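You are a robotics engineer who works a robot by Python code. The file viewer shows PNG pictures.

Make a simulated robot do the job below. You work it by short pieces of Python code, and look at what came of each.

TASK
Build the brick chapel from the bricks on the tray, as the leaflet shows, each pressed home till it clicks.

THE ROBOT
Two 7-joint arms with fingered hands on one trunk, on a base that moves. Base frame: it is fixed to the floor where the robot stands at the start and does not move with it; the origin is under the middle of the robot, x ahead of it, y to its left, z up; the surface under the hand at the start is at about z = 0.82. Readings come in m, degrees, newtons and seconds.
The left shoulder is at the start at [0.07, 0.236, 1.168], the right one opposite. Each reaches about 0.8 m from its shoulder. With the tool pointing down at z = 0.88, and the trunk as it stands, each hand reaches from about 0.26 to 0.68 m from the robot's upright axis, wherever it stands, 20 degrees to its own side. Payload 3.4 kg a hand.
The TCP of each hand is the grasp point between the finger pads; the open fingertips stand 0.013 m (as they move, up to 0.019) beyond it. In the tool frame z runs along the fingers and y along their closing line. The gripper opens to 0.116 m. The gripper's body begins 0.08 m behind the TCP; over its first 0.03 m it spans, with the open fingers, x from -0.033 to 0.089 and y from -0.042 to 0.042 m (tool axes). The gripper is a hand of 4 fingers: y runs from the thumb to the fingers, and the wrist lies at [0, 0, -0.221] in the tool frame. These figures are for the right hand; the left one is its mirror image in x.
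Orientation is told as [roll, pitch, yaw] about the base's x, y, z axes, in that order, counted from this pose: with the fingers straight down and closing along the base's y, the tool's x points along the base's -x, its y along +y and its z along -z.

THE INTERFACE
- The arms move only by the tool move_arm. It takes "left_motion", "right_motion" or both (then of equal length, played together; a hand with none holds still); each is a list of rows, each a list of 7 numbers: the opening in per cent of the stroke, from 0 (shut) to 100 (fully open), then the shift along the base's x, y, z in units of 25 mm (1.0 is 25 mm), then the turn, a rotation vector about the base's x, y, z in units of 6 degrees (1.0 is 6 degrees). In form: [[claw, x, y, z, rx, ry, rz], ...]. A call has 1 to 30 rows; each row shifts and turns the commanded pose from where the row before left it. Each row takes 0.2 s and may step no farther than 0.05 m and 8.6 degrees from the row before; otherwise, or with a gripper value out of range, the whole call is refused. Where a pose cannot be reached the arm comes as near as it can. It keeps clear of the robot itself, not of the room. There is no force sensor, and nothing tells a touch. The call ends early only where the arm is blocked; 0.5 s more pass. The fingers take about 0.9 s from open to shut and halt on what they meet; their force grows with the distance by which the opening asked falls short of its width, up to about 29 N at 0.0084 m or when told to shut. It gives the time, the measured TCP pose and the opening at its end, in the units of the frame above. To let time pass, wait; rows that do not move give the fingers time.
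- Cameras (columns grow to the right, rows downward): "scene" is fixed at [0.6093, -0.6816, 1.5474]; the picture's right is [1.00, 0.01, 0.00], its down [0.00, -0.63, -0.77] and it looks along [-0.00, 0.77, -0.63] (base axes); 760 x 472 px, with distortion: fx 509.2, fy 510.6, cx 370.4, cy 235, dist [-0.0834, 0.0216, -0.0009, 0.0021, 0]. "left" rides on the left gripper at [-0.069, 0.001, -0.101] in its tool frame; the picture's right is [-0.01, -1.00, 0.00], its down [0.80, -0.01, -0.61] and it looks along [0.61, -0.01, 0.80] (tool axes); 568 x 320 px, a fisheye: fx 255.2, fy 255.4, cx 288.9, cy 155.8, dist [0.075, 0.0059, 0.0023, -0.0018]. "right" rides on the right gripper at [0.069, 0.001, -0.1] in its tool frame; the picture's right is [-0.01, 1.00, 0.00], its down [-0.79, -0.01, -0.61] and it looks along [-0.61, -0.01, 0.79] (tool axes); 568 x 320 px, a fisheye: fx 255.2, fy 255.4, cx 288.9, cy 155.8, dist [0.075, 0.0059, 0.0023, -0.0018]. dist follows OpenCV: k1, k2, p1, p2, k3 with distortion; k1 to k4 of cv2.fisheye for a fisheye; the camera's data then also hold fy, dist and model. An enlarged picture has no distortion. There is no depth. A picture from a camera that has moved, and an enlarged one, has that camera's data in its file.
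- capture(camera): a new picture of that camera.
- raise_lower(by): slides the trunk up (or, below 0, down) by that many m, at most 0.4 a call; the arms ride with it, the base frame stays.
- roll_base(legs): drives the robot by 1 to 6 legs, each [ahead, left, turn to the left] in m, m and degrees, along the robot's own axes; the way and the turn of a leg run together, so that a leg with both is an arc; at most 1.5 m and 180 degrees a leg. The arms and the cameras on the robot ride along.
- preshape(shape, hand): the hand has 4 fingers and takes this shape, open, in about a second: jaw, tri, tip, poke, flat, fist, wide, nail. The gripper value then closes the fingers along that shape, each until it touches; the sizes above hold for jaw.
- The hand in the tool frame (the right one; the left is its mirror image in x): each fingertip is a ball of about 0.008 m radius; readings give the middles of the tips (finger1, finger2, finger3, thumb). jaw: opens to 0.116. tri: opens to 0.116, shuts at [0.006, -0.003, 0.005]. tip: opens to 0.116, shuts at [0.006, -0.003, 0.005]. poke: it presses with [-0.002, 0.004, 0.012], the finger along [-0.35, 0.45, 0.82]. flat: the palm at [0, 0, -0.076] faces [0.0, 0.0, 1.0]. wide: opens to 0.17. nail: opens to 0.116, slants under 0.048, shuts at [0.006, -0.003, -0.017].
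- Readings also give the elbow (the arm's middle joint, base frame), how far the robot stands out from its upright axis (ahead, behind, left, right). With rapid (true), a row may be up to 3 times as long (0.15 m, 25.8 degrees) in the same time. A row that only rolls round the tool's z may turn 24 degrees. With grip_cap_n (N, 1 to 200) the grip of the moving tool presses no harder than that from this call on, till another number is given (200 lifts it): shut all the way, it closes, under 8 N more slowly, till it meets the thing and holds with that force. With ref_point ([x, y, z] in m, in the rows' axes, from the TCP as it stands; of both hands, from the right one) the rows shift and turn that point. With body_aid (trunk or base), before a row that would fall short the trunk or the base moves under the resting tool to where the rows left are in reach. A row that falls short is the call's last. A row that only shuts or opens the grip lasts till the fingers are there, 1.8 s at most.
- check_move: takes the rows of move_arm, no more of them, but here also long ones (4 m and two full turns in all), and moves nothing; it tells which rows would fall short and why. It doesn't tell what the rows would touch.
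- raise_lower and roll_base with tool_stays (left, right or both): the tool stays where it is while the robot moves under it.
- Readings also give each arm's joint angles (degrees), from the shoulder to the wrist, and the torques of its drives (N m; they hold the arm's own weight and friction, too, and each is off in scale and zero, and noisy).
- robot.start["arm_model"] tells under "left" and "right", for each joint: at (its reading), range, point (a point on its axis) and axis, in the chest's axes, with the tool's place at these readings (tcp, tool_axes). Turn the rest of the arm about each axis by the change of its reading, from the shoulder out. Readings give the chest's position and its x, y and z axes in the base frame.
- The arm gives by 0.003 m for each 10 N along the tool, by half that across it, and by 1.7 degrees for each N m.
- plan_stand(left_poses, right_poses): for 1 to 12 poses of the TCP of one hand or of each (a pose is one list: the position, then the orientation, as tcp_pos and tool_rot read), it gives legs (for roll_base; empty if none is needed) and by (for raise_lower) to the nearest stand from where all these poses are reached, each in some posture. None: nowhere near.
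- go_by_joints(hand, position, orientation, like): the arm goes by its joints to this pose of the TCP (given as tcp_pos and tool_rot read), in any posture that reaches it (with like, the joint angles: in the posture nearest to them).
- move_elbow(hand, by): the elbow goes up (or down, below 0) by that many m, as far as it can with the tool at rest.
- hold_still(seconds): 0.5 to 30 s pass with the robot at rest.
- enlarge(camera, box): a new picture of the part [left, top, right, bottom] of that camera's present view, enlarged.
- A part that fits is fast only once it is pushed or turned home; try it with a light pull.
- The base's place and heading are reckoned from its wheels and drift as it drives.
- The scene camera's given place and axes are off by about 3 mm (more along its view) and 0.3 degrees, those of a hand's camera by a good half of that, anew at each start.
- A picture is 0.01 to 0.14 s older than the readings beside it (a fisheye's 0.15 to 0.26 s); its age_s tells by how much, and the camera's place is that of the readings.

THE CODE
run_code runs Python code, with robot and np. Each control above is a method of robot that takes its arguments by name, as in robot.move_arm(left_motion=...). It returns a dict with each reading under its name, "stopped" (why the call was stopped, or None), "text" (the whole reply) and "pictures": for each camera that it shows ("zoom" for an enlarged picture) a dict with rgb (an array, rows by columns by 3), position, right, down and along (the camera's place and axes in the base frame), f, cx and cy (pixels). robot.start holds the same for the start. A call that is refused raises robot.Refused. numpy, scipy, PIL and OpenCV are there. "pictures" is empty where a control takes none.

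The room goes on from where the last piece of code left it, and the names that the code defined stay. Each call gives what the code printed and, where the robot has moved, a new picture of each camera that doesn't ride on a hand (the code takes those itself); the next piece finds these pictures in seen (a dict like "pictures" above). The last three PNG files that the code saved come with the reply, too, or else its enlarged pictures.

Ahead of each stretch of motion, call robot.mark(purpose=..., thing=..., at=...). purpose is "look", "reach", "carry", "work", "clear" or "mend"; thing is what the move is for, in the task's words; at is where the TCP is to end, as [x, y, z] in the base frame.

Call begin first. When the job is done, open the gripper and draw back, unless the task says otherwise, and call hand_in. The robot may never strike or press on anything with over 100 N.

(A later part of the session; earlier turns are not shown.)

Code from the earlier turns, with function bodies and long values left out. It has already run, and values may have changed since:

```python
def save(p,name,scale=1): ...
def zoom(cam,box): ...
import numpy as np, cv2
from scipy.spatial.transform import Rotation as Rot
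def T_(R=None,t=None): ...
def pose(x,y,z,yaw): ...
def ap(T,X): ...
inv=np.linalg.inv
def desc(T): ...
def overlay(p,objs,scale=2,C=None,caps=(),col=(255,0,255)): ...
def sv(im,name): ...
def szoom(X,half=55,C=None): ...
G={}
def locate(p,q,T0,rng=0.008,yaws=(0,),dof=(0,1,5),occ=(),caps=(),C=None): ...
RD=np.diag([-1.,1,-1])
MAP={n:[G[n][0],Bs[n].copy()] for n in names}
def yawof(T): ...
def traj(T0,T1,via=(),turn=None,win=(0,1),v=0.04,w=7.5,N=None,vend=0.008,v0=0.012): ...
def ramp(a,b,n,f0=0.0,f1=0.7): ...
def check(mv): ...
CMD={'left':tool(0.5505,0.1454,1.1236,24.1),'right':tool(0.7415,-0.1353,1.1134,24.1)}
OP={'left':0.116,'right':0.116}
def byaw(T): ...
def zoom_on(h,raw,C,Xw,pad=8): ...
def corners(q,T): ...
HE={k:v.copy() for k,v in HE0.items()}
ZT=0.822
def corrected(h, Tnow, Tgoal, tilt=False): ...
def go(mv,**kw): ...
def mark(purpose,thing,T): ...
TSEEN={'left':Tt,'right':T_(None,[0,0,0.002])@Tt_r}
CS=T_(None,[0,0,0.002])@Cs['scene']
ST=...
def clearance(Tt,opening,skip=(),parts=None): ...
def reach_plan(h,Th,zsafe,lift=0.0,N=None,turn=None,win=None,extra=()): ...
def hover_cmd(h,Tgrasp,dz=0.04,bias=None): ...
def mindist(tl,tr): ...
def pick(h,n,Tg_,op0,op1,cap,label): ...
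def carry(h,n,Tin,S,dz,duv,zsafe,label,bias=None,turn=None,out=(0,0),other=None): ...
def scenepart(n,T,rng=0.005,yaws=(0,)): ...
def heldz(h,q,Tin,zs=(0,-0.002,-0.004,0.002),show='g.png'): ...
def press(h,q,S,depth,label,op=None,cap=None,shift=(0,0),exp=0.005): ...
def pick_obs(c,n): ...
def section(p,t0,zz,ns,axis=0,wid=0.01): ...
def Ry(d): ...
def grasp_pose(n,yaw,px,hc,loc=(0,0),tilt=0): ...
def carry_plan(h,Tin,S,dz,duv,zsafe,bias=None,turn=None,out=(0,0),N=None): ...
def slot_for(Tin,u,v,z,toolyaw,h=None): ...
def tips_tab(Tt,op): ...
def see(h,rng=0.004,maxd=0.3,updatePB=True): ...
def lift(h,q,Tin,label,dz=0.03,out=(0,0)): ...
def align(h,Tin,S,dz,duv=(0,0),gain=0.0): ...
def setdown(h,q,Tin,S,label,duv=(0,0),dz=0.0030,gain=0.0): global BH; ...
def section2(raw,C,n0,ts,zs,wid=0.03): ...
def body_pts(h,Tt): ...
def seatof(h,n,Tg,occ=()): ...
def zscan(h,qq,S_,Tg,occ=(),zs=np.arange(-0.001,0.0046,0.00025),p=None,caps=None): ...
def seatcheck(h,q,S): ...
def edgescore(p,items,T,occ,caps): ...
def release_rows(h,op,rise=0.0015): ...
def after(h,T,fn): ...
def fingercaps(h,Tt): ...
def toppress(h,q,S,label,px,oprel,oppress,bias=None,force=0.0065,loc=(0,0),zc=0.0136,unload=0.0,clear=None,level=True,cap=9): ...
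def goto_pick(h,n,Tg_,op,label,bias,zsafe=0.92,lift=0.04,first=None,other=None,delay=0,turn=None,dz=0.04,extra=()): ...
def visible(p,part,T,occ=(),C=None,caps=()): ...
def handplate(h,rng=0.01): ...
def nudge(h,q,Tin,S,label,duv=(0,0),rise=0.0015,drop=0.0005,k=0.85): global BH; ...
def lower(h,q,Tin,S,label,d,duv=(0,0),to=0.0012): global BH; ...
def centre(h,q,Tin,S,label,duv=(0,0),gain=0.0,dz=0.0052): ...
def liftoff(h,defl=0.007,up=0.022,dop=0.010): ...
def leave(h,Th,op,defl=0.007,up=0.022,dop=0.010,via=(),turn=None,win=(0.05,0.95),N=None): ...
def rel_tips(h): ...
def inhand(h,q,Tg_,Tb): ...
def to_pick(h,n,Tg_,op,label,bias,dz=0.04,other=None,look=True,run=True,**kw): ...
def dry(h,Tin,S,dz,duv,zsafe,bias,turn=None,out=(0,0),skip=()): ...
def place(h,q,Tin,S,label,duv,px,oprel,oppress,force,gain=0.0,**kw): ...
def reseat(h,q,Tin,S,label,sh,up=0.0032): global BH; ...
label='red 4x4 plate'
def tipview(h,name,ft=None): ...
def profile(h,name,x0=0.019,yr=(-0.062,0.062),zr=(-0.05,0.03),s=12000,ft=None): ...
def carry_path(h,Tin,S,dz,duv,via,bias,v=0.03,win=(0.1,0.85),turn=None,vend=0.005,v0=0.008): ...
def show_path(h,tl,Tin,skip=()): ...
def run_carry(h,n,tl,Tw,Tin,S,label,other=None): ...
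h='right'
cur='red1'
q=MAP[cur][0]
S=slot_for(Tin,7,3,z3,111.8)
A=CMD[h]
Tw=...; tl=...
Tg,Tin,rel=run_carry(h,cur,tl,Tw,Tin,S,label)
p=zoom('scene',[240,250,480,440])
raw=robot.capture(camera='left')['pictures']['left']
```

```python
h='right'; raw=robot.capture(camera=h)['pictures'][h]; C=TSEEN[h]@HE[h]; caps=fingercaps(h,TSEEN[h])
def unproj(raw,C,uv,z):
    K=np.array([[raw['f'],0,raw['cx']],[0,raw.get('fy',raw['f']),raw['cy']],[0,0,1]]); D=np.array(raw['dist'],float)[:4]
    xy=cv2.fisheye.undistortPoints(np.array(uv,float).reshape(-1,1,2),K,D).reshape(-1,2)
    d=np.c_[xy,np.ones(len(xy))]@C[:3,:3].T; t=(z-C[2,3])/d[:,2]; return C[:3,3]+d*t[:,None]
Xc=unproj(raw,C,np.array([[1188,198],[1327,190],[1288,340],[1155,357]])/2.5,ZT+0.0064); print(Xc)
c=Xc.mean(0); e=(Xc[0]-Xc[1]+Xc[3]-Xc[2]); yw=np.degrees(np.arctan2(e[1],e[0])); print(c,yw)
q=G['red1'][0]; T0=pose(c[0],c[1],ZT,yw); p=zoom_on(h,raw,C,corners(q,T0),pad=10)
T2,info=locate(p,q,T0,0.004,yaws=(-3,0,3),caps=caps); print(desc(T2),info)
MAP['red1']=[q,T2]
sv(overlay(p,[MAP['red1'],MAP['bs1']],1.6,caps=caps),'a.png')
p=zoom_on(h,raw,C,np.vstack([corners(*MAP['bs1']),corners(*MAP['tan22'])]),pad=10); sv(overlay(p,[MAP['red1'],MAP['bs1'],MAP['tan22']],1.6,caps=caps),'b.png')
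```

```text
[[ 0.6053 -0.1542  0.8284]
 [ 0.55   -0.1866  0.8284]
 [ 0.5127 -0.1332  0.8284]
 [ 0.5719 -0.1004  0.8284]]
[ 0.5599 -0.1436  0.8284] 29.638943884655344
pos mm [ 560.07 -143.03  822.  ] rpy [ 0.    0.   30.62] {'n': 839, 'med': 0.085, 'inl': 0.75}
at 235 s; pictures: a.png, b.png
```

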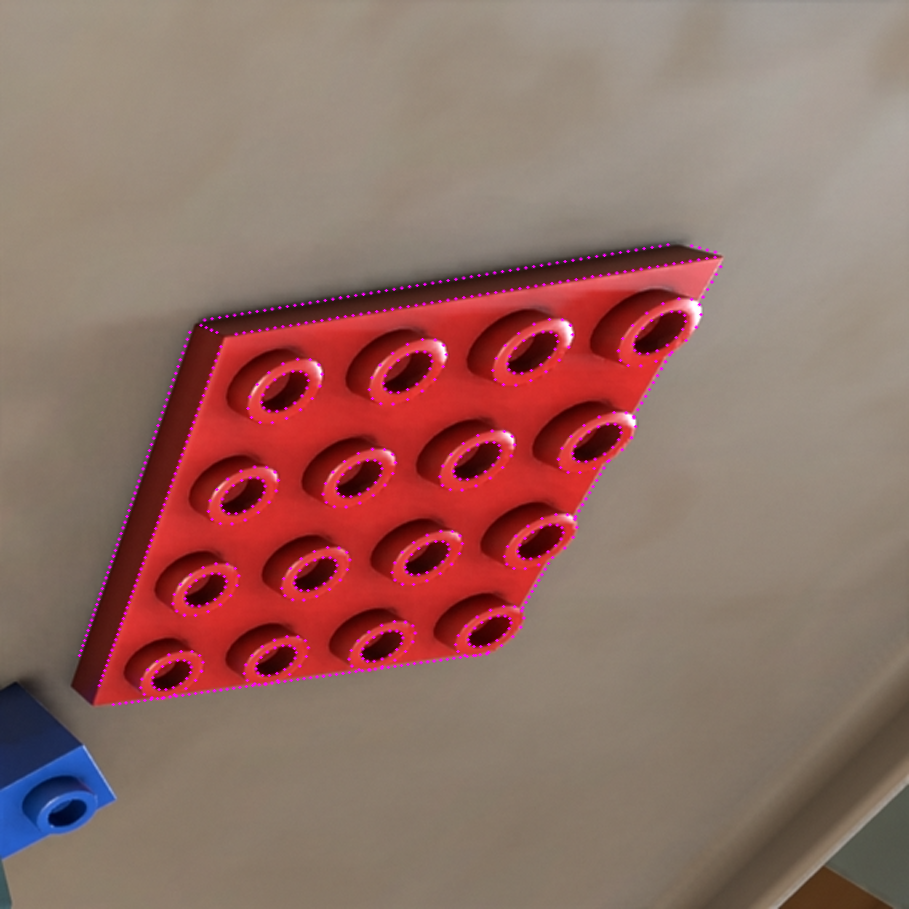

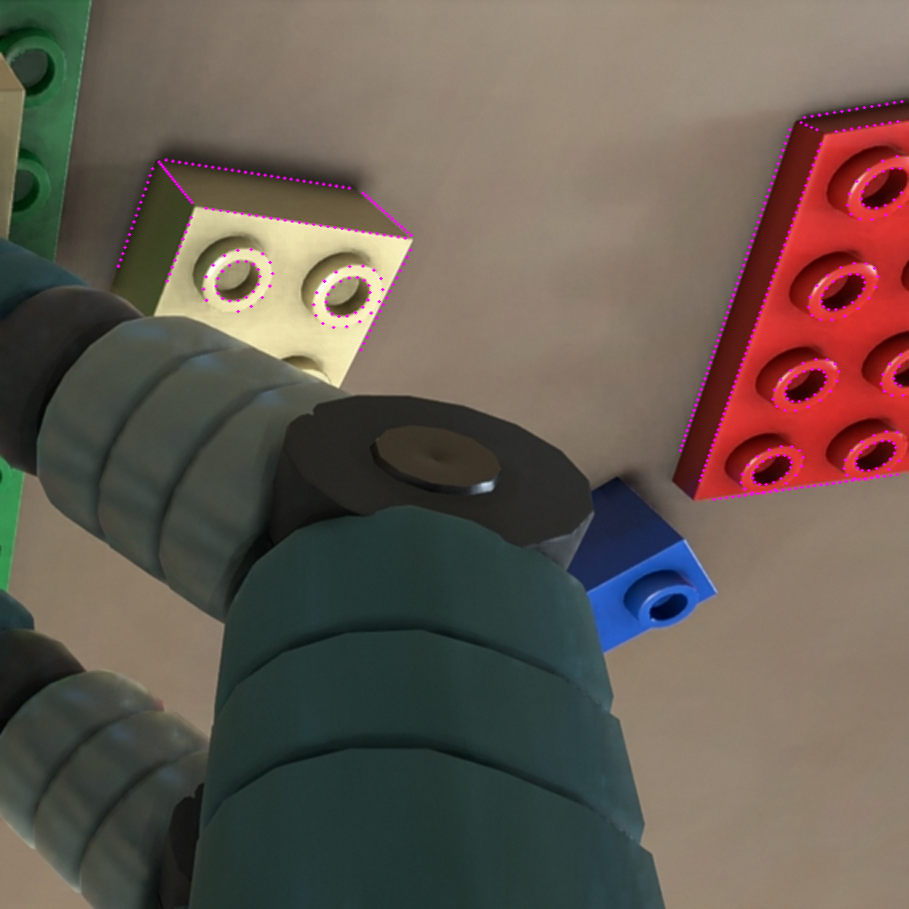

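```python
Tt,pics,items,C2,raw=see('left',updatePB=False)
ims=[]
for t in [(0.019,0.046,0.008),(-0.019,0.046,0.008)]:
    X=ap(TSEEN['left'],t); p=szoom(X,12,CS); ims.append(np.asarray(p['rgb']).astype(np.uint8)); print(p['f'],np.linalg.norm(X-CS[:3,3]),p['rgb'].shape)
sv(np.hstack(ims),'s.png')
print((X-CS[:3,3])@TSEEN['left'][:3,:3]/np.linalg.norm(X-CS[:3,3]))
```

```text
seen ['bs2'] med px 0.21 tcp-cmd mm [-1.95  0.94 -0.  ] rot [-0.01  0.03  0.1 ] 
7511.2 1.1149282100582432 (473, 760, 3)
7511.2 1.1400997330346105 (473, 760, 3)
[-0.6718 -0.447   0.5907]
at 235 s; pictures: s.png
```

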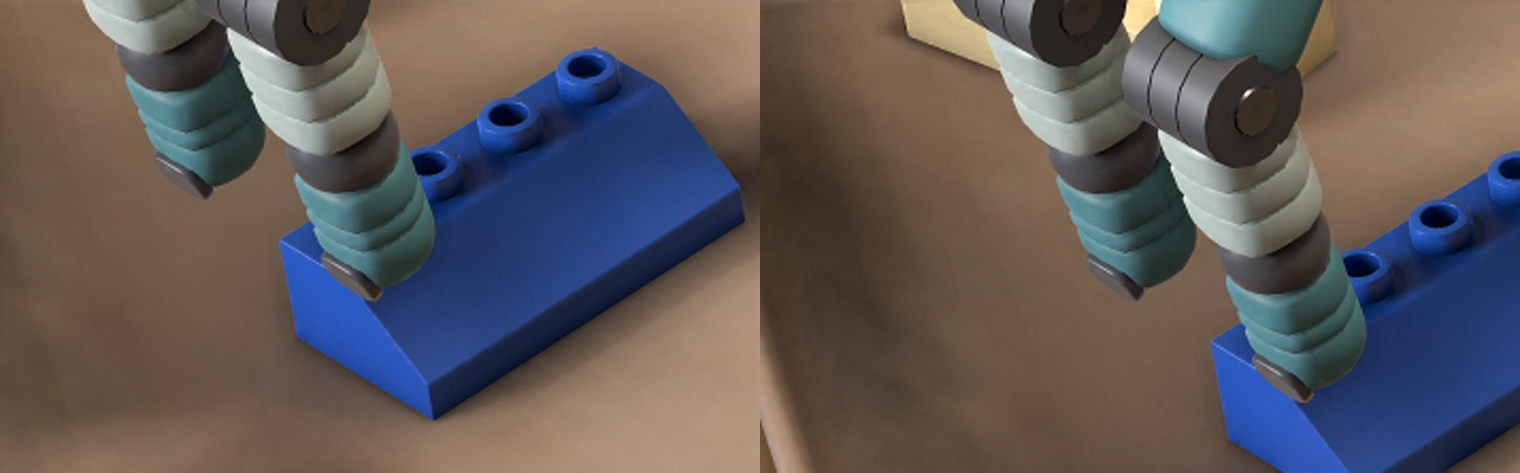

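```python
h='right'; cur='red1'; q=MAP[cur][0]
mark('mend',label,CMD[h])
r=robot.preshape(shape='nail',hand='right'); OP[h]=0.116; print(r['stopped'],r['right_opening'])
Tg_r=grasp_pose(cur,byaw(MAP[cur][1])+90,0,0.0); Tg_r[2,3]=ZT+0.0075; print(yawof(Tg_r))
Th=hover_cmd(h,Tg_r,0.028,(-0.0025,-0.002,0.0008))
tr=traj(CMD[h],Th,via=[np.r_[(CMD[h][:3,3]*0.35+Th[:3,3]*0.65)[:2],0.897],np.r_[Th[:2,3],0.88]],win=(0.05,0.9))
ops=ramp(0.116,0.048,len(tr),0.0,0.6)
mv={h:(tr,ops)}; c=check(mv); print(c); assert c.startswith('every')
for T,o in zip(tr,ops): print(np.round(T[:3,3],4),round(o,3),[(float(a),b) for a,b in clearance(T,o)[:1]])
```

```text
None 0.1158
120.62107275673448
every row is in reach (8 rows)
[ 0.727  -0.0903  0.8999] 0.102 [(16.5, 'red2')]
[ 0.6993 -0.0989  0.8991] 0.088 [(11.3, 'red2')]
[ 0.6644 -0.1096  0.8977] 0.074 [(9.3, 'red2')]
[ 0.6293 -0.1204  0.8949] 0.059 [(36.7, 'tan22')]
[ 0.5975 -0.1303  0.8894] 0.048 [(37.5, 'tan22')]
[ 0.5738 -0.1376  0.8811] 0.048 [(25.8, 'bs1')]
[ 0.5628 -0.141   0.8677] 0.048 [(12.7, 'bs1')]
[ 0.5626 -0.141   0.8567] 0.048 [(4.9, 'bs1')]
at 236 s; pictures: scene
```

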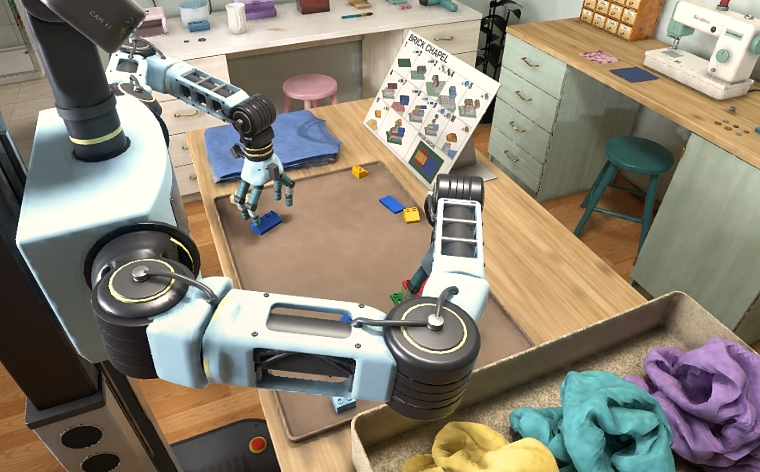

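```python
mark('mend',label,Th); go(mv,grip_cap_n=9)
print(ST[h+'_fingertips'])
Tr,info=heldz(h,q,inv(TSEEN[h])@MAP[cur][1],zs=(0,0.002,-0.002),show='g.png')
Tt,pics,items,C2,raw=see(h,updatePB=False); save(raw,'r.png',2.5)
```

```text
right t=238.2 rows 8 read-cmd mm [-0.9 -1.5  0.1] deg [-0.1 -0.1 -0.1] open 0.0509 q [78.2, 44.7, -98.4, 133.1, -107.7, 83.8, 83.6]
[[0.0198, 0.0292, -0.0105], [-0.0192, 0.0291, -0.0093], [-0.0187, -0.029, -0.0096], [0.0196, -0.0279, -0.0131]]
in hand pos mm [  1.4    0.32 -34.26] rpy [ -0.34  -0.4  -89.58] {'n': 763, 'med': 0.072, 'inl': 0.93}
seen ['tan22', 'bs1', 'red1'] med px 0.45 tcp-cmd mm [-1.36 -2.91 -0.82] rot [-0.03  0.51 -0.17] plate moved [ 0.29 -0.38 -0.33]
at 238 s; pictures: scene, g.png, r.png
```

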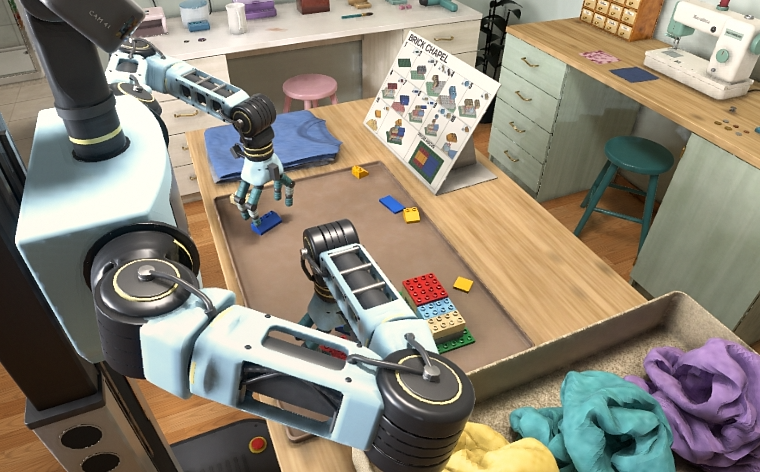

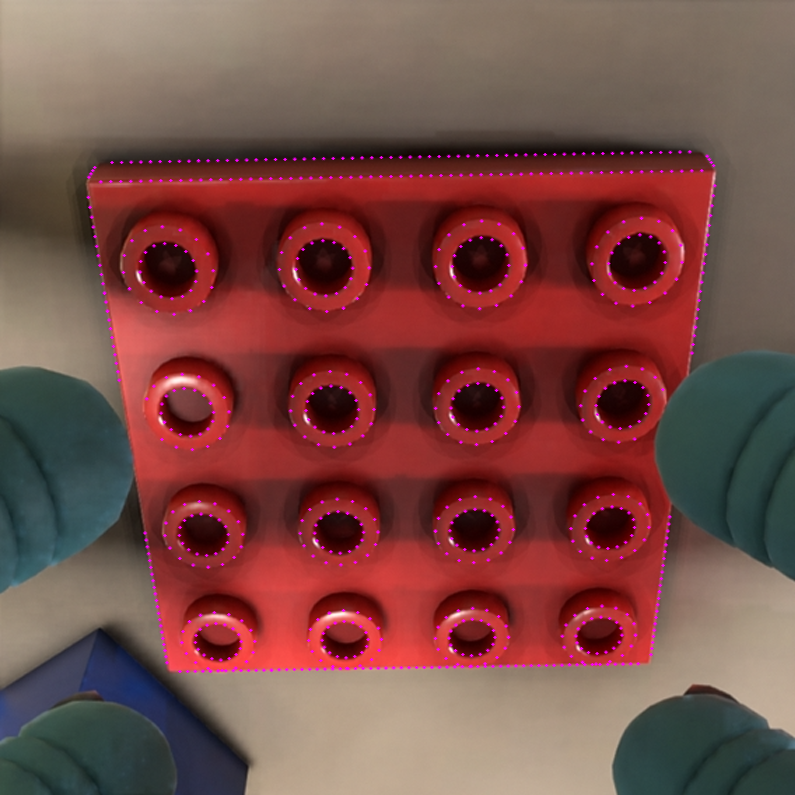

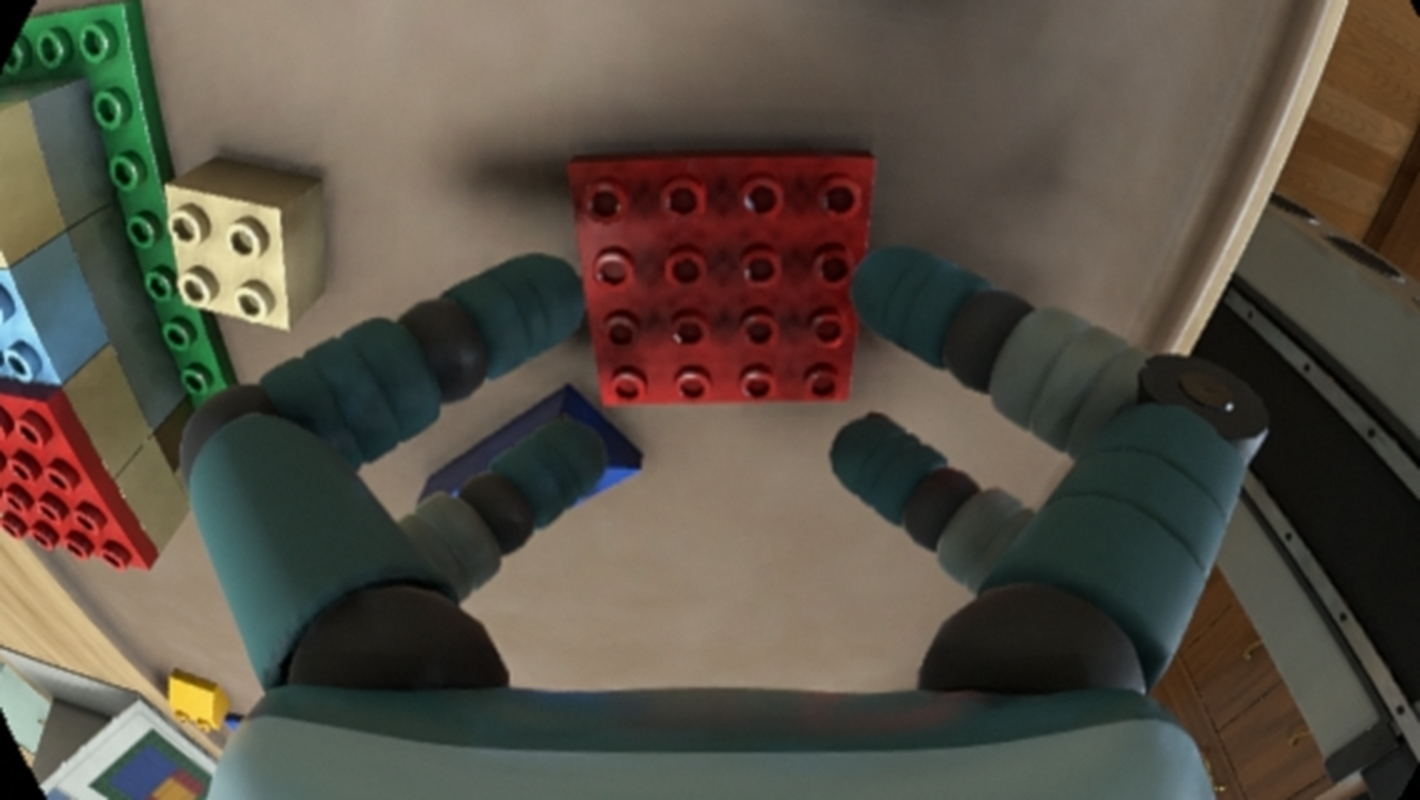

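```python
r=robot.capture(camera='right'); print(r.get('right_fingertips'),r.get('right_opening'))
tipview('right','a.png',np.array([[0.019,0.029,-0.0115],[-0.019,0.029,-0.0115],[-0.019,-0.029,-0.0115],[0.019,-0.029,-0.0115]]))
raw=r['pictures']['right']; C=TSEEN[h]@HE[h]
p=zoom_on(h,raw,C,corners(*MAP['bs1']),pad=10)
qb=MAP['bs1'][0]; sv(overlay(p,[MAP['red1'],MAP['bs1']],1.4),'b.png')
print([(n,desc(T)) for n,qq,T in items])
def npts(y,z):
    out=[]
    for x in(-0.019,0.019):
        for s in(-1,1):
            b=np.array([0.033,-0.080]); t=np.array([y,z]); dv=t-b; d=np.linalg.norm(dv); hh=np.sqrt(max(0.0465**2-d*d/4,0)); k=(b+t)/2+hh*np.array([dv[1],-dv[0]])/d
            for f,rr in((0,0.008),(0.2,0.009),(0.4,0.009),(0.7,0.0095),(1,0.012)):
                w=t+f*(k-t); out.append((np.array([x,s*w[0],w[1]+0.0017]),rr))
    return out
def nclear(Tt,y,z,skip=()):
    res=[]
    for n,(qq,T) in MAP.items():
        if n in skip: continue
        m=9
        for c,r_ in npts(y,z):
            l_=ap(inv(T)@Tt,c); top=qq.h+(0.004 if len(qq.studs) else 0)
            d=np.array([abs(l_[0])-qq.a,abs(l_[1])-qq.b,max(l_[2]-top,-l_[2])]); m=min(m,np.linalg.norm(np.maximum(d,0))+min(d.max(),0)-r_)
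        res.append((round(float(m)*1000,1),n))
    return sorted(res)[:3]
Tg_r=grasp_pose(cur,byaw(MAP[cur][1])+90,0,0.0); Tg_r[2,3]=ZT+0.008
print(nclear(Tg_r,0.030,-0.0115))
```

```text
None None
[('tan22', 'pos mm [ 668.55 -104.12  822.  ] rpy [ 0.    0.   12.44]'), ('bs1', 'pos mm [579.56 -61.56 822.  ] rpy [   0.      0.   -114.89]'), ('red1', 'pos mm [ 560.07 -143.03  822.  ] rpy [ 0.    0.   30.62]')]
[(-0.6, 'red1'), (2.0, 'bs1'), (30.7, 'tan22')]
at 238 s; pictures: a.png, b.png
```

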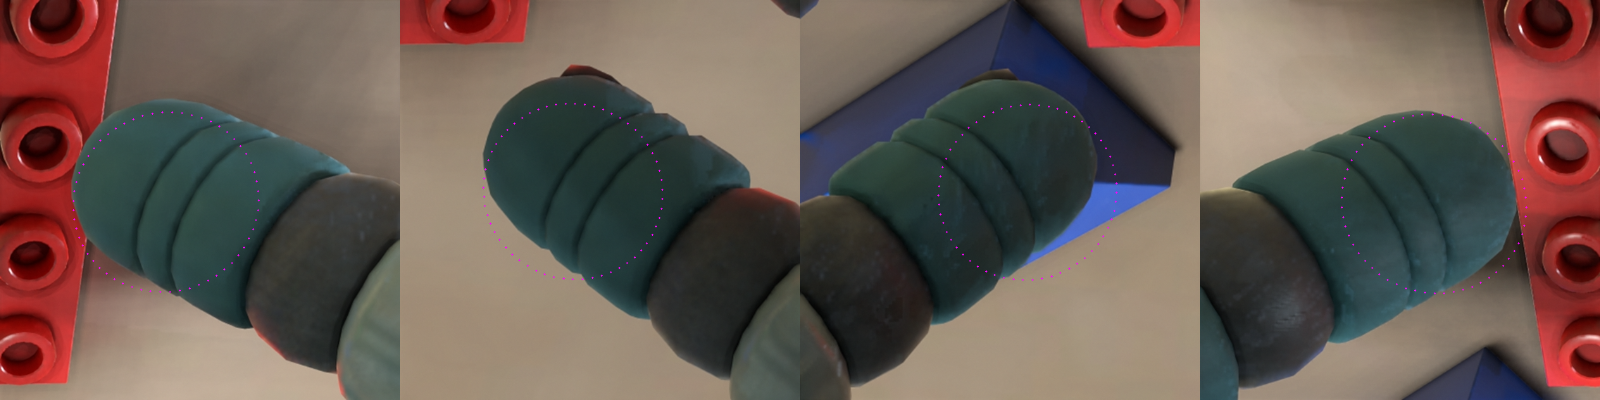

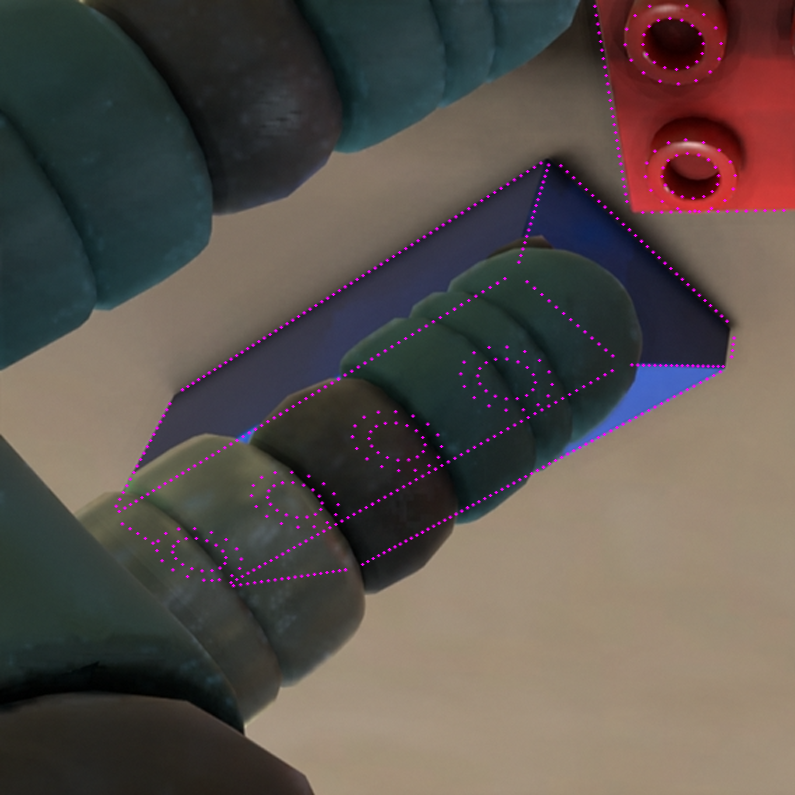

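```python
TSEEN[h]=MAP[cur][1]@inv(Tr)
Tg_r[2,3]=ZT+0.0145
Tc=corrected(h,TSEEN[h],Tg_r)
tr=traj(CMD[h],Tc,via=[Tc[:3,3]+[0,0,0.012]],vend=0.005,v=0.012)
mv={h:(tr,0.0515)}; c=check(mv); assert c.startswith('every')
mark('mend',label,Tc); go(mv,grip_cap_n=9)
print(ST[h+'_fingertips'])
Tr,info=heldz(h,q,inv(Tg_r)@MAP[cur][1],zs=(0,0.002,-0.002),show='g.png')
tipview('right','a.png',np.array([[0.019,0.031,-0.0087],[-0.019,0.031,-0.0087],[-0.019,-0.031,-0.0087],[0.019,-0.031,-0.0087]]))
```

```text
right t=239.1 rows 2 read-cmd mm [-0.6 -0.3  0. ] deg [-0.1  0.1 -0.1] open 0.0509 q [76.0, 43.7, -100.3, 131.4, -111.0, 82.1, 83.2]
[[0.0184, 0.0309, -0.0109], [-0.0185, 0.0312, -0.0118], [-0.0194, -0.0307, -0.0105], [0.0191, -0.0311, -0.0109]]
in hand pos mm [ -0.4   -0.53 -14.88] rpy [ -0.12  -0.49 -90.04] {'n': 704, 'med': 0.067, 'inl': 0.93}
at 239 s; pictures: scene, g.png, a.png
```

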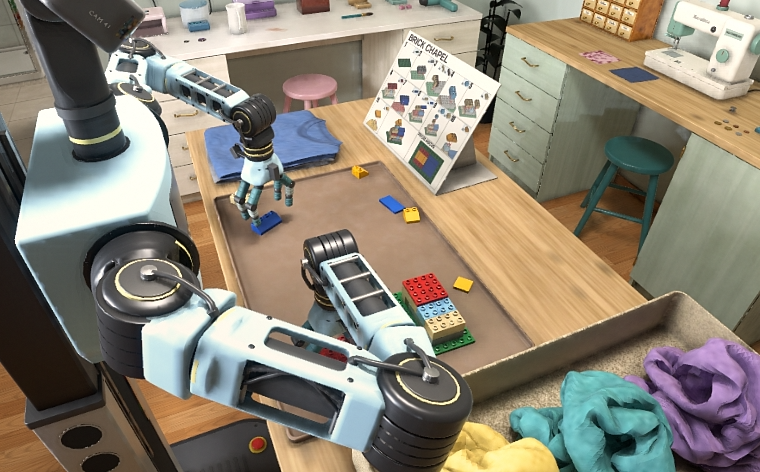

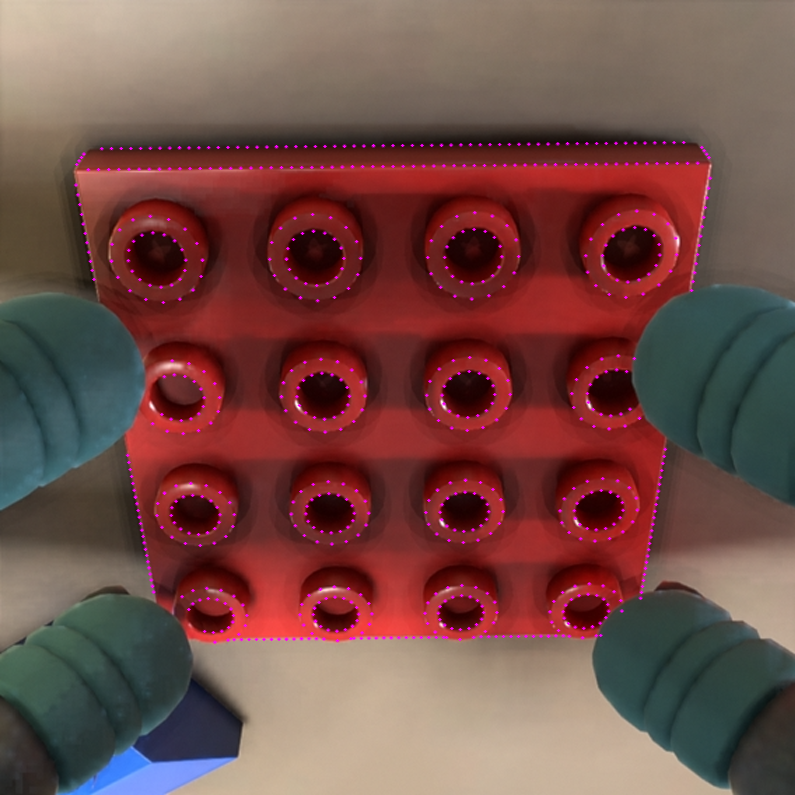

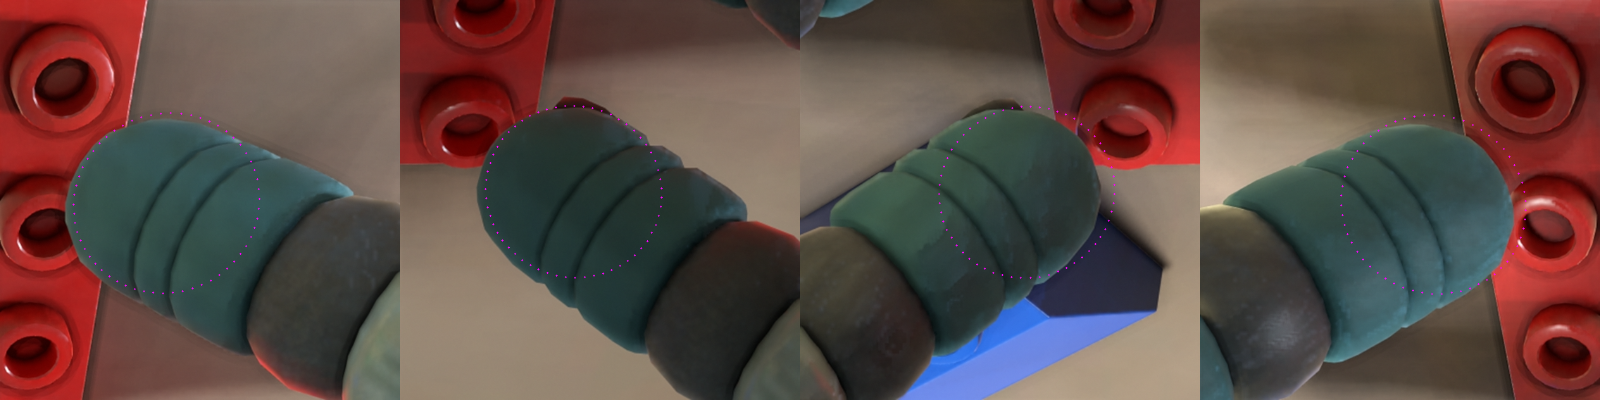

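```python
TSEEN[h]=MAP[cur][1]@inv(Tr)
Tg_r[2,3]=ZT+0.0070
Tc=corrected(h,TSEEN[h],Tg_r,tilt=True); T0_=corrected(h,TSEEN[h],Tg_r)
Tc[:3,:3]=Rot.from_rotvec(0.6*Rot.from_matrix(Tc[:3,:3]@T0_[:3,:3].T).as_rotvec()).as_matrix()@T0_[:3,:3]
Tc[:2,3]=CMD[h][:2,3]+0.6*(Tc[:2,3]-CMD[h][:2,3])
mid=T_(None,[0,0,0.003])@Tc
mv={h:([mid,Tc,Tc,Tc],[0.0515,0.0515,0.0515,0.032])}; c=check(mv); assert c.startswith('every')
mark('mend',label,Tc); go(mv,grip_cap_n=4)
print(ST[h+'_fingertips'])
Tin,info=heldz(h,q,T_(RD)@pose(0,-0.0005,-0.009,-90),zs=(0,0.002,-0.002),show='g.png')
tipview('right','a.png',np.array([[0.019,0.0285,-0.0093],[-0.019,0.0285,-0.0093],[-0.019,-0.0285,-0.0093],[0.019,-0.0285,-0.0093]]))
```

```text
right t=240.7 rows 4 read-cmd mm [-1.9 -0.6  1.1] deg [-0.1 -0.2  0.1] open 0.0442 q [75.3, 43.5, -101.1, 131.0, -112.6, 81.7, 83.4]
[[0.0185, 0.0266, -0.0138], [-0.0194, 0.0281, -0.0139], [-0.0188, -0.0292, -0.0135], [0.0195, -0.025, -0.0151]]
in hand pos mm [ 2.09 -2.4  -6.85] rpy [  0.2    0.41 -89.06] {'n': 589, 'med': 0.068, 'inl': 0.89}
at 243 s; pictures: scene, g.png, a.png
```

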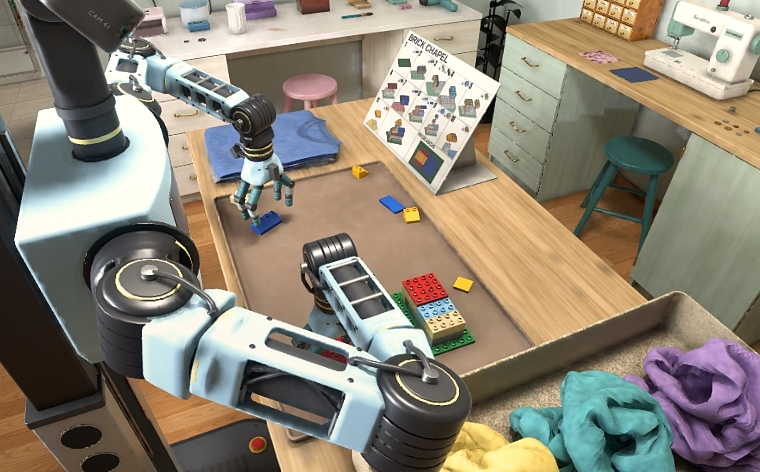

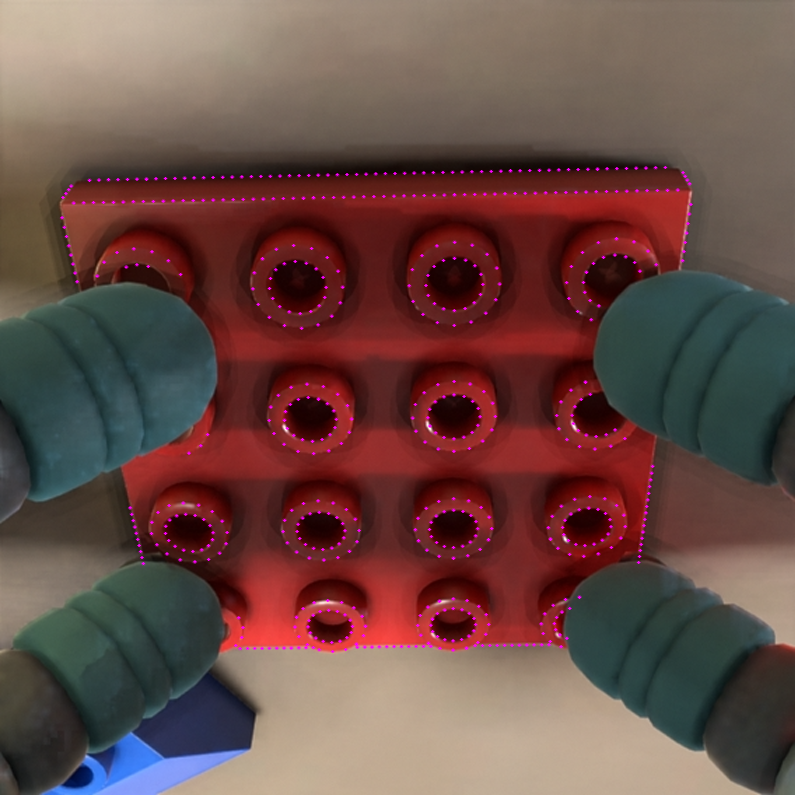

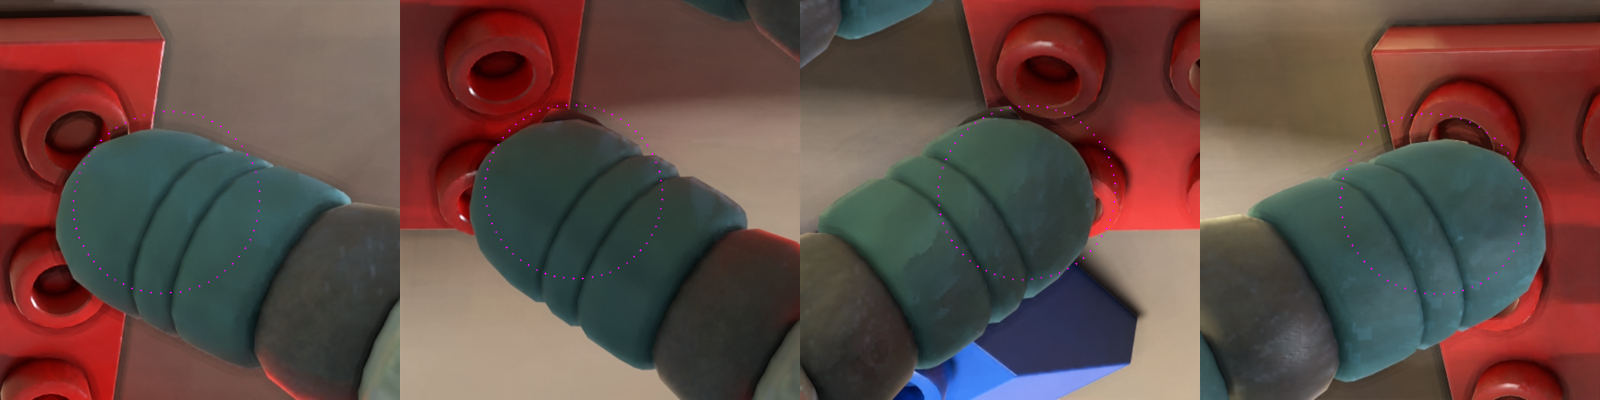

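```python
TSEEN[h]=MAP[cur][1]@inv(Tin)
Tg_r=grasp_pose(cur,byaw(MAP[cur][1])+90,0,0.0); Tg_r[2,3]=ZT+0.0125; Tg_r=Tg_r@T_(None,[0,0.0008,0])
Tc=corrected(h,TSEEN[h],Tg_r)
A=CMD[h]
mv={h:([A,T_(None,[0,0,0.004])@A,Tc],[0.050,0.0515,0.0515])}; mv[h][1][0]=0.0515
c=check(mv); assert c.startswith('every')
mark('mend',label,Tc); go(mv,grip_cap_n=9)
print(ST[h+'_fingertips'])
Tr,info=heldz(h,q,inv(Tg_r)@MAP[cur][1],zs=(0,0.002,-0.002),show='g.png')
```

```text
right t=246.2 rows 3 read-cmd mm [-2.  -0.5 -0.9] deg [-0.3  0.2 -0. ] open 0.0521 q [75.7, 42.7, -100.5, 130.6, -111.5, 82.1, 82.5]
[[0.0187, 0.0306, -0.011], [-0.0186, 0.0312, -0.0112], [-0.0197, -0.032, -0.0108], [0.0187, -0.0326, -0.0113]]
in hand pos mm [ -1.43  -0.85 -10.83] rpy [  0.1   -0.24 -90.05] {'n': 692, 'med': 0.064, 'inl': 0.92}
at 246 s; pictures: scene, g.png
```

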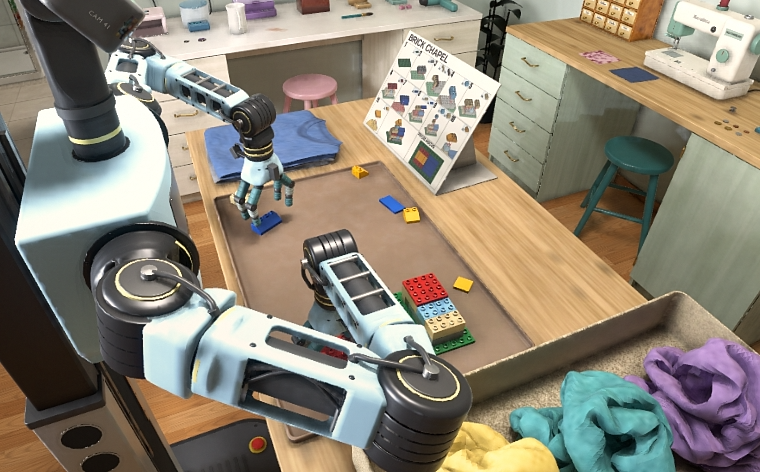

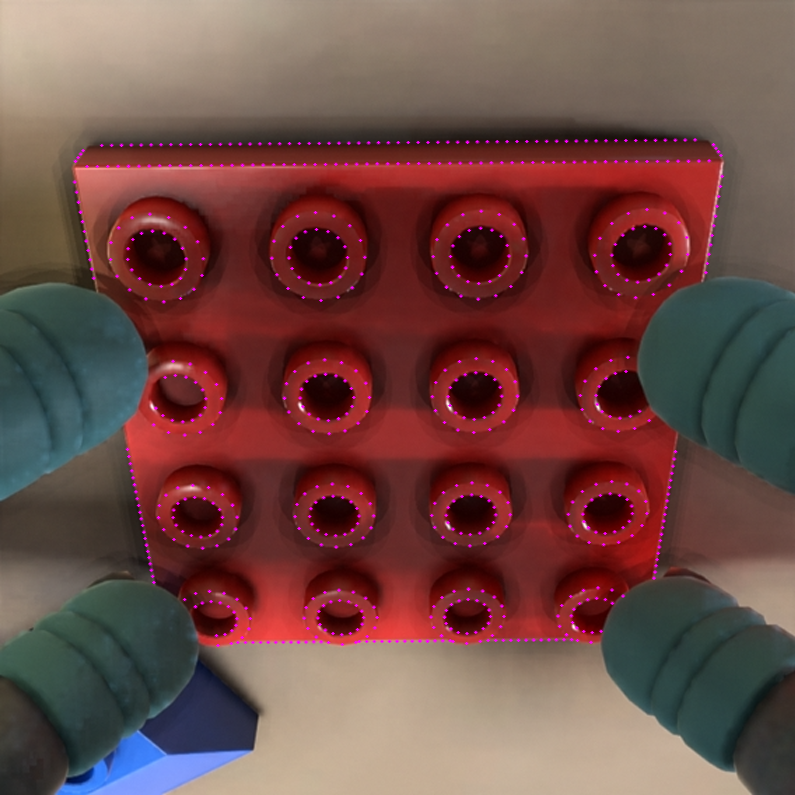

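```python
TSEEN[h]=MAP[cur][1]@inv(Tr)
Tg_r[2,3]=ZT+0.0055
Tc=corrected(h,TSEEN[h],Tg_r); Tc[:2,3]=CMD[h][:2,3]+0.85*(Tc[:2,3]-CMD[h][:2,3])
mv={h:([T_(None,[0,0,0.0045])@Tc,T_(None,[0,0,0.002])@Tc,Tc],[0.0515,0.0515,0.0475])}
c=check(mv); assert c.startswith('every')
mark('mend',label,Tc); go(mv,grip_cap_n=4)
print(ST[h+'_fingertips'])
Tr,info=heldz(h,q,T_(RD)@pose(0,-0.0008,-0.007,-90),zs=(0,0.002,-0.002),show='g.png')
tipview('right','a.png',np.array([[0.019,0.0275,-0.011],[-0.019,0.0275,-0.011],[-0.019,-0.0295,-0.011],[0.019,-0.0295,-0.011]]))
```

```text
right t=247.4 rows 3 read-cmd mm [-2.9 -0.8  0.5] deg [-0.3  0.2  0. ] open 0.0493 q [75.3, 43.0, -100.9, 130.4, -112.1, 81.7, 82.2]
[[0.0189, 0.0287, -0.0121], [-0.0195, 0.0295, -0.0125], [-0.0198, -0.029, -0.013], [0.0197, -0.0291, -0.0136]]
in hand pos mm [ 0.08 -1.43 -7.1 ] rpy [ -0.05  -0.26 -90.03] {'n': 621, 'med': 0.068, 'inl': 0.93}
at 247 s; pictures: scene, g.png, a.png
```

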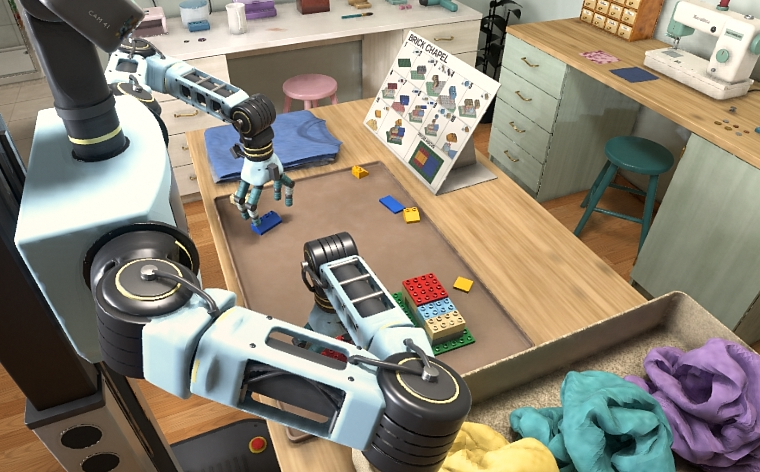

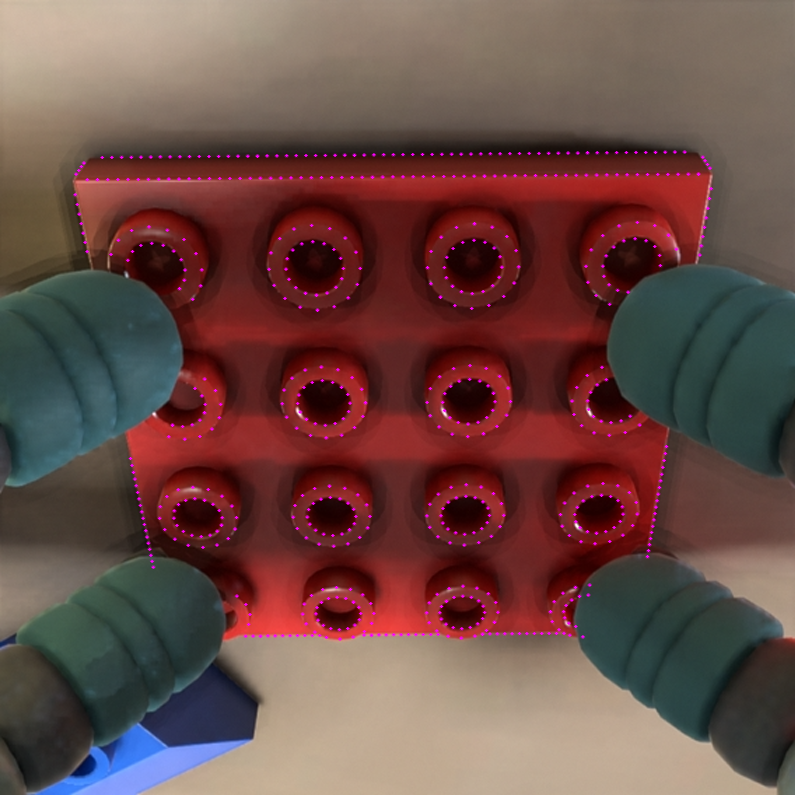

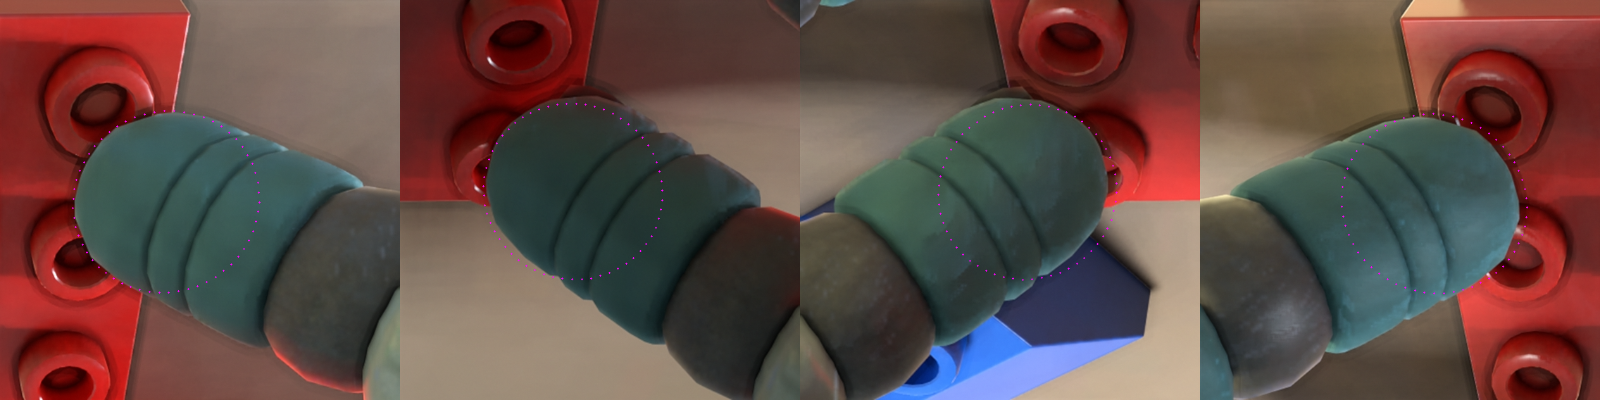

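```python
Tc=T_(None,[0,0,-0.002])@CMD[h]
mark('mend',label,Tc); go({h:([Tc,Tc],[0.0475,0.041])},grip_cap_n=4)
print(ST[h+'_fingertips'])
Tin,info=heldz(h,q,Tr,zs=(0,0.002,-0.002),show='g.png')
tipview('right','a.png',np.array([[0.019,0.0275,-0.011],[-0.019,0.0275,-0.011],[-0.019,-0.0295,-0.011],[0.019,-0.0295,-0.011]]))
```

```text
right t=247.9 rows 2 read-cmd mm [-2.6 -0.7  2. ] deg [-0.2  0.1  0. ] open 0.0488 q [75.2, 43.0, -100.9, 130.2, -112.2, 81.6, 82.1]
[[0.0189, 0.0287, -0.0121], [-0.0195, 0.0295, -0.0125], [-0.0198, -0.029, -0.013], [0.0197, -0.0291, -0.0136]]
in hand pos mm [ 0.13 -0.99 -6.64] rpy [  0.08  -0.34 -90.08] {'n': 620, 'med': 0.062, 'inl': 0.93}
at 248 s; pictures: scene, g.png, a.png
```

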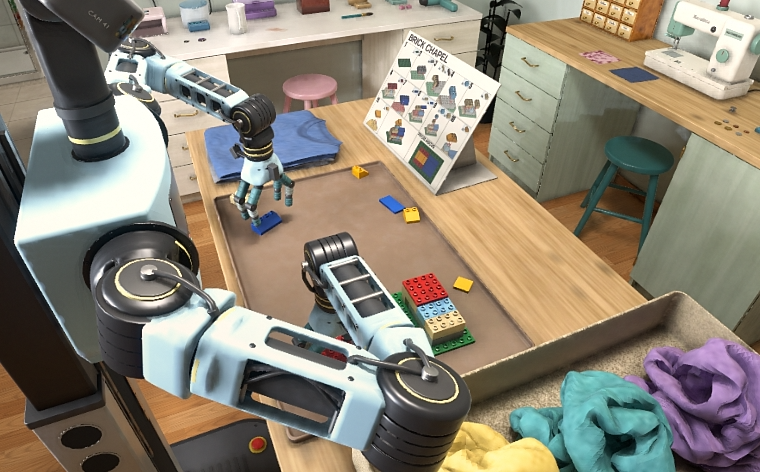

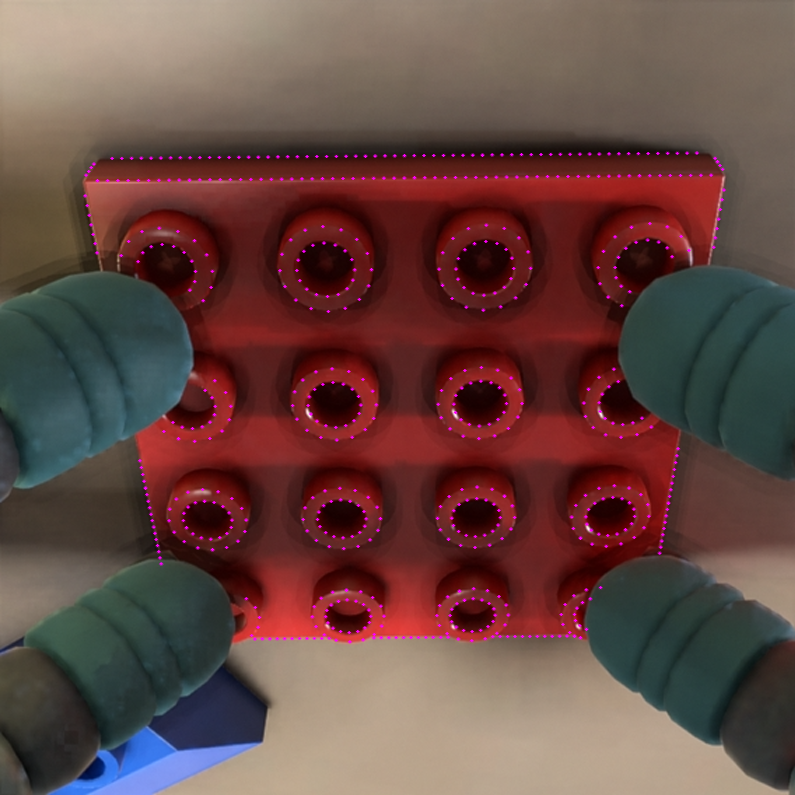

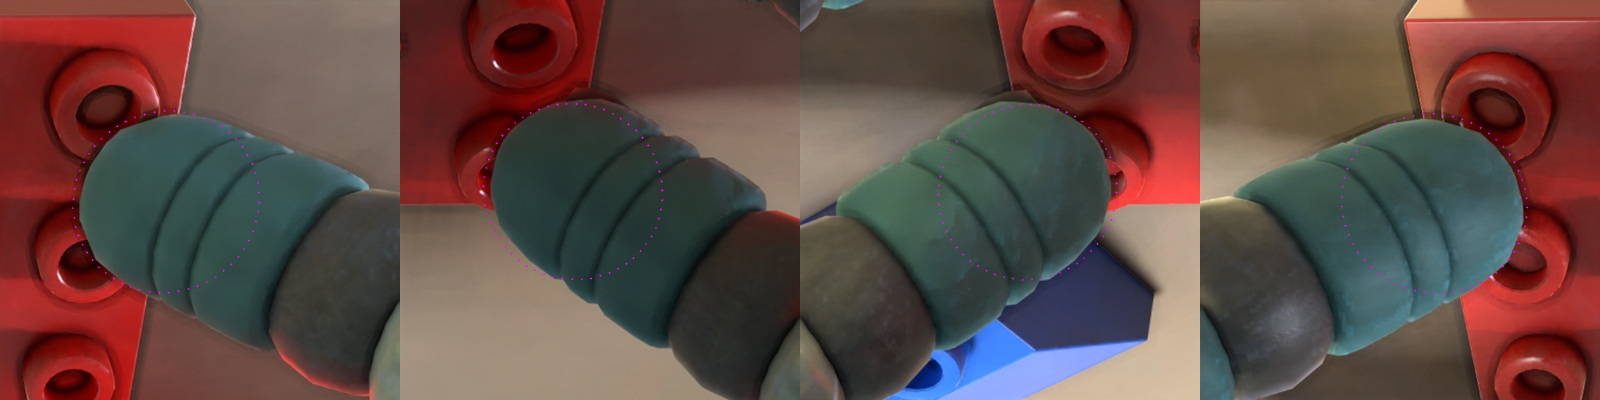

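```python
tl=[T_(None,[0,0,z_])@CMD[h] for z_ in (0.0015,0.003,0.0045,0.0065,0.0095)]
mark('carry',label,tl[-1]); go({h:(tl,OP[h])})
Tin,info=heldz(h,q,Tin,zs=(0,-0.002,-0.004,-0.006)); print(ST[h+'_fingertips'],ST[h+'_opening'])
tipview('right','a.png',np.array([[0.019,0.0275,-0.011],[-0.019,0.0275,-0.011],[-0.019,-0.0295,-0.011],[0.019,-0.0295,-0.011]]))
Tin,info=heldz(h,q,Tin,zs=(0,-0.002,-0.004,-0.006))
```

```text
right t=249.4 rows 5 read-cmd mm [-3.4 -1.   0.2] deg [-0.3  0.2  0. ] open 0.0487 q [75.9, 43.3, -100.1, 131.1, -111.1, 82.4, 82.3]
in hand pos mm [ 0.1  -1.06 -6.54] rpy [ -0.13  -0.13 -89.98] {'n': 619, 'med': 0.065, 'inl': 0.91}
[[0.0189, 0.0287, -0.0121], [-0.0195, 0.0295, -0.0125], [-0.0198, -0.029, -0.013], [0.0197, -0.0291, -0.0136]] 0.0487
in hand pos mm [ 0.11 -1.07 -6.54] rpy [ -0.14  -0.2  -90.01] {'n': 622, 'med': 0.063, 'inl': 0.92}
at 249 s; pictures: scene, a.png, g.png
```

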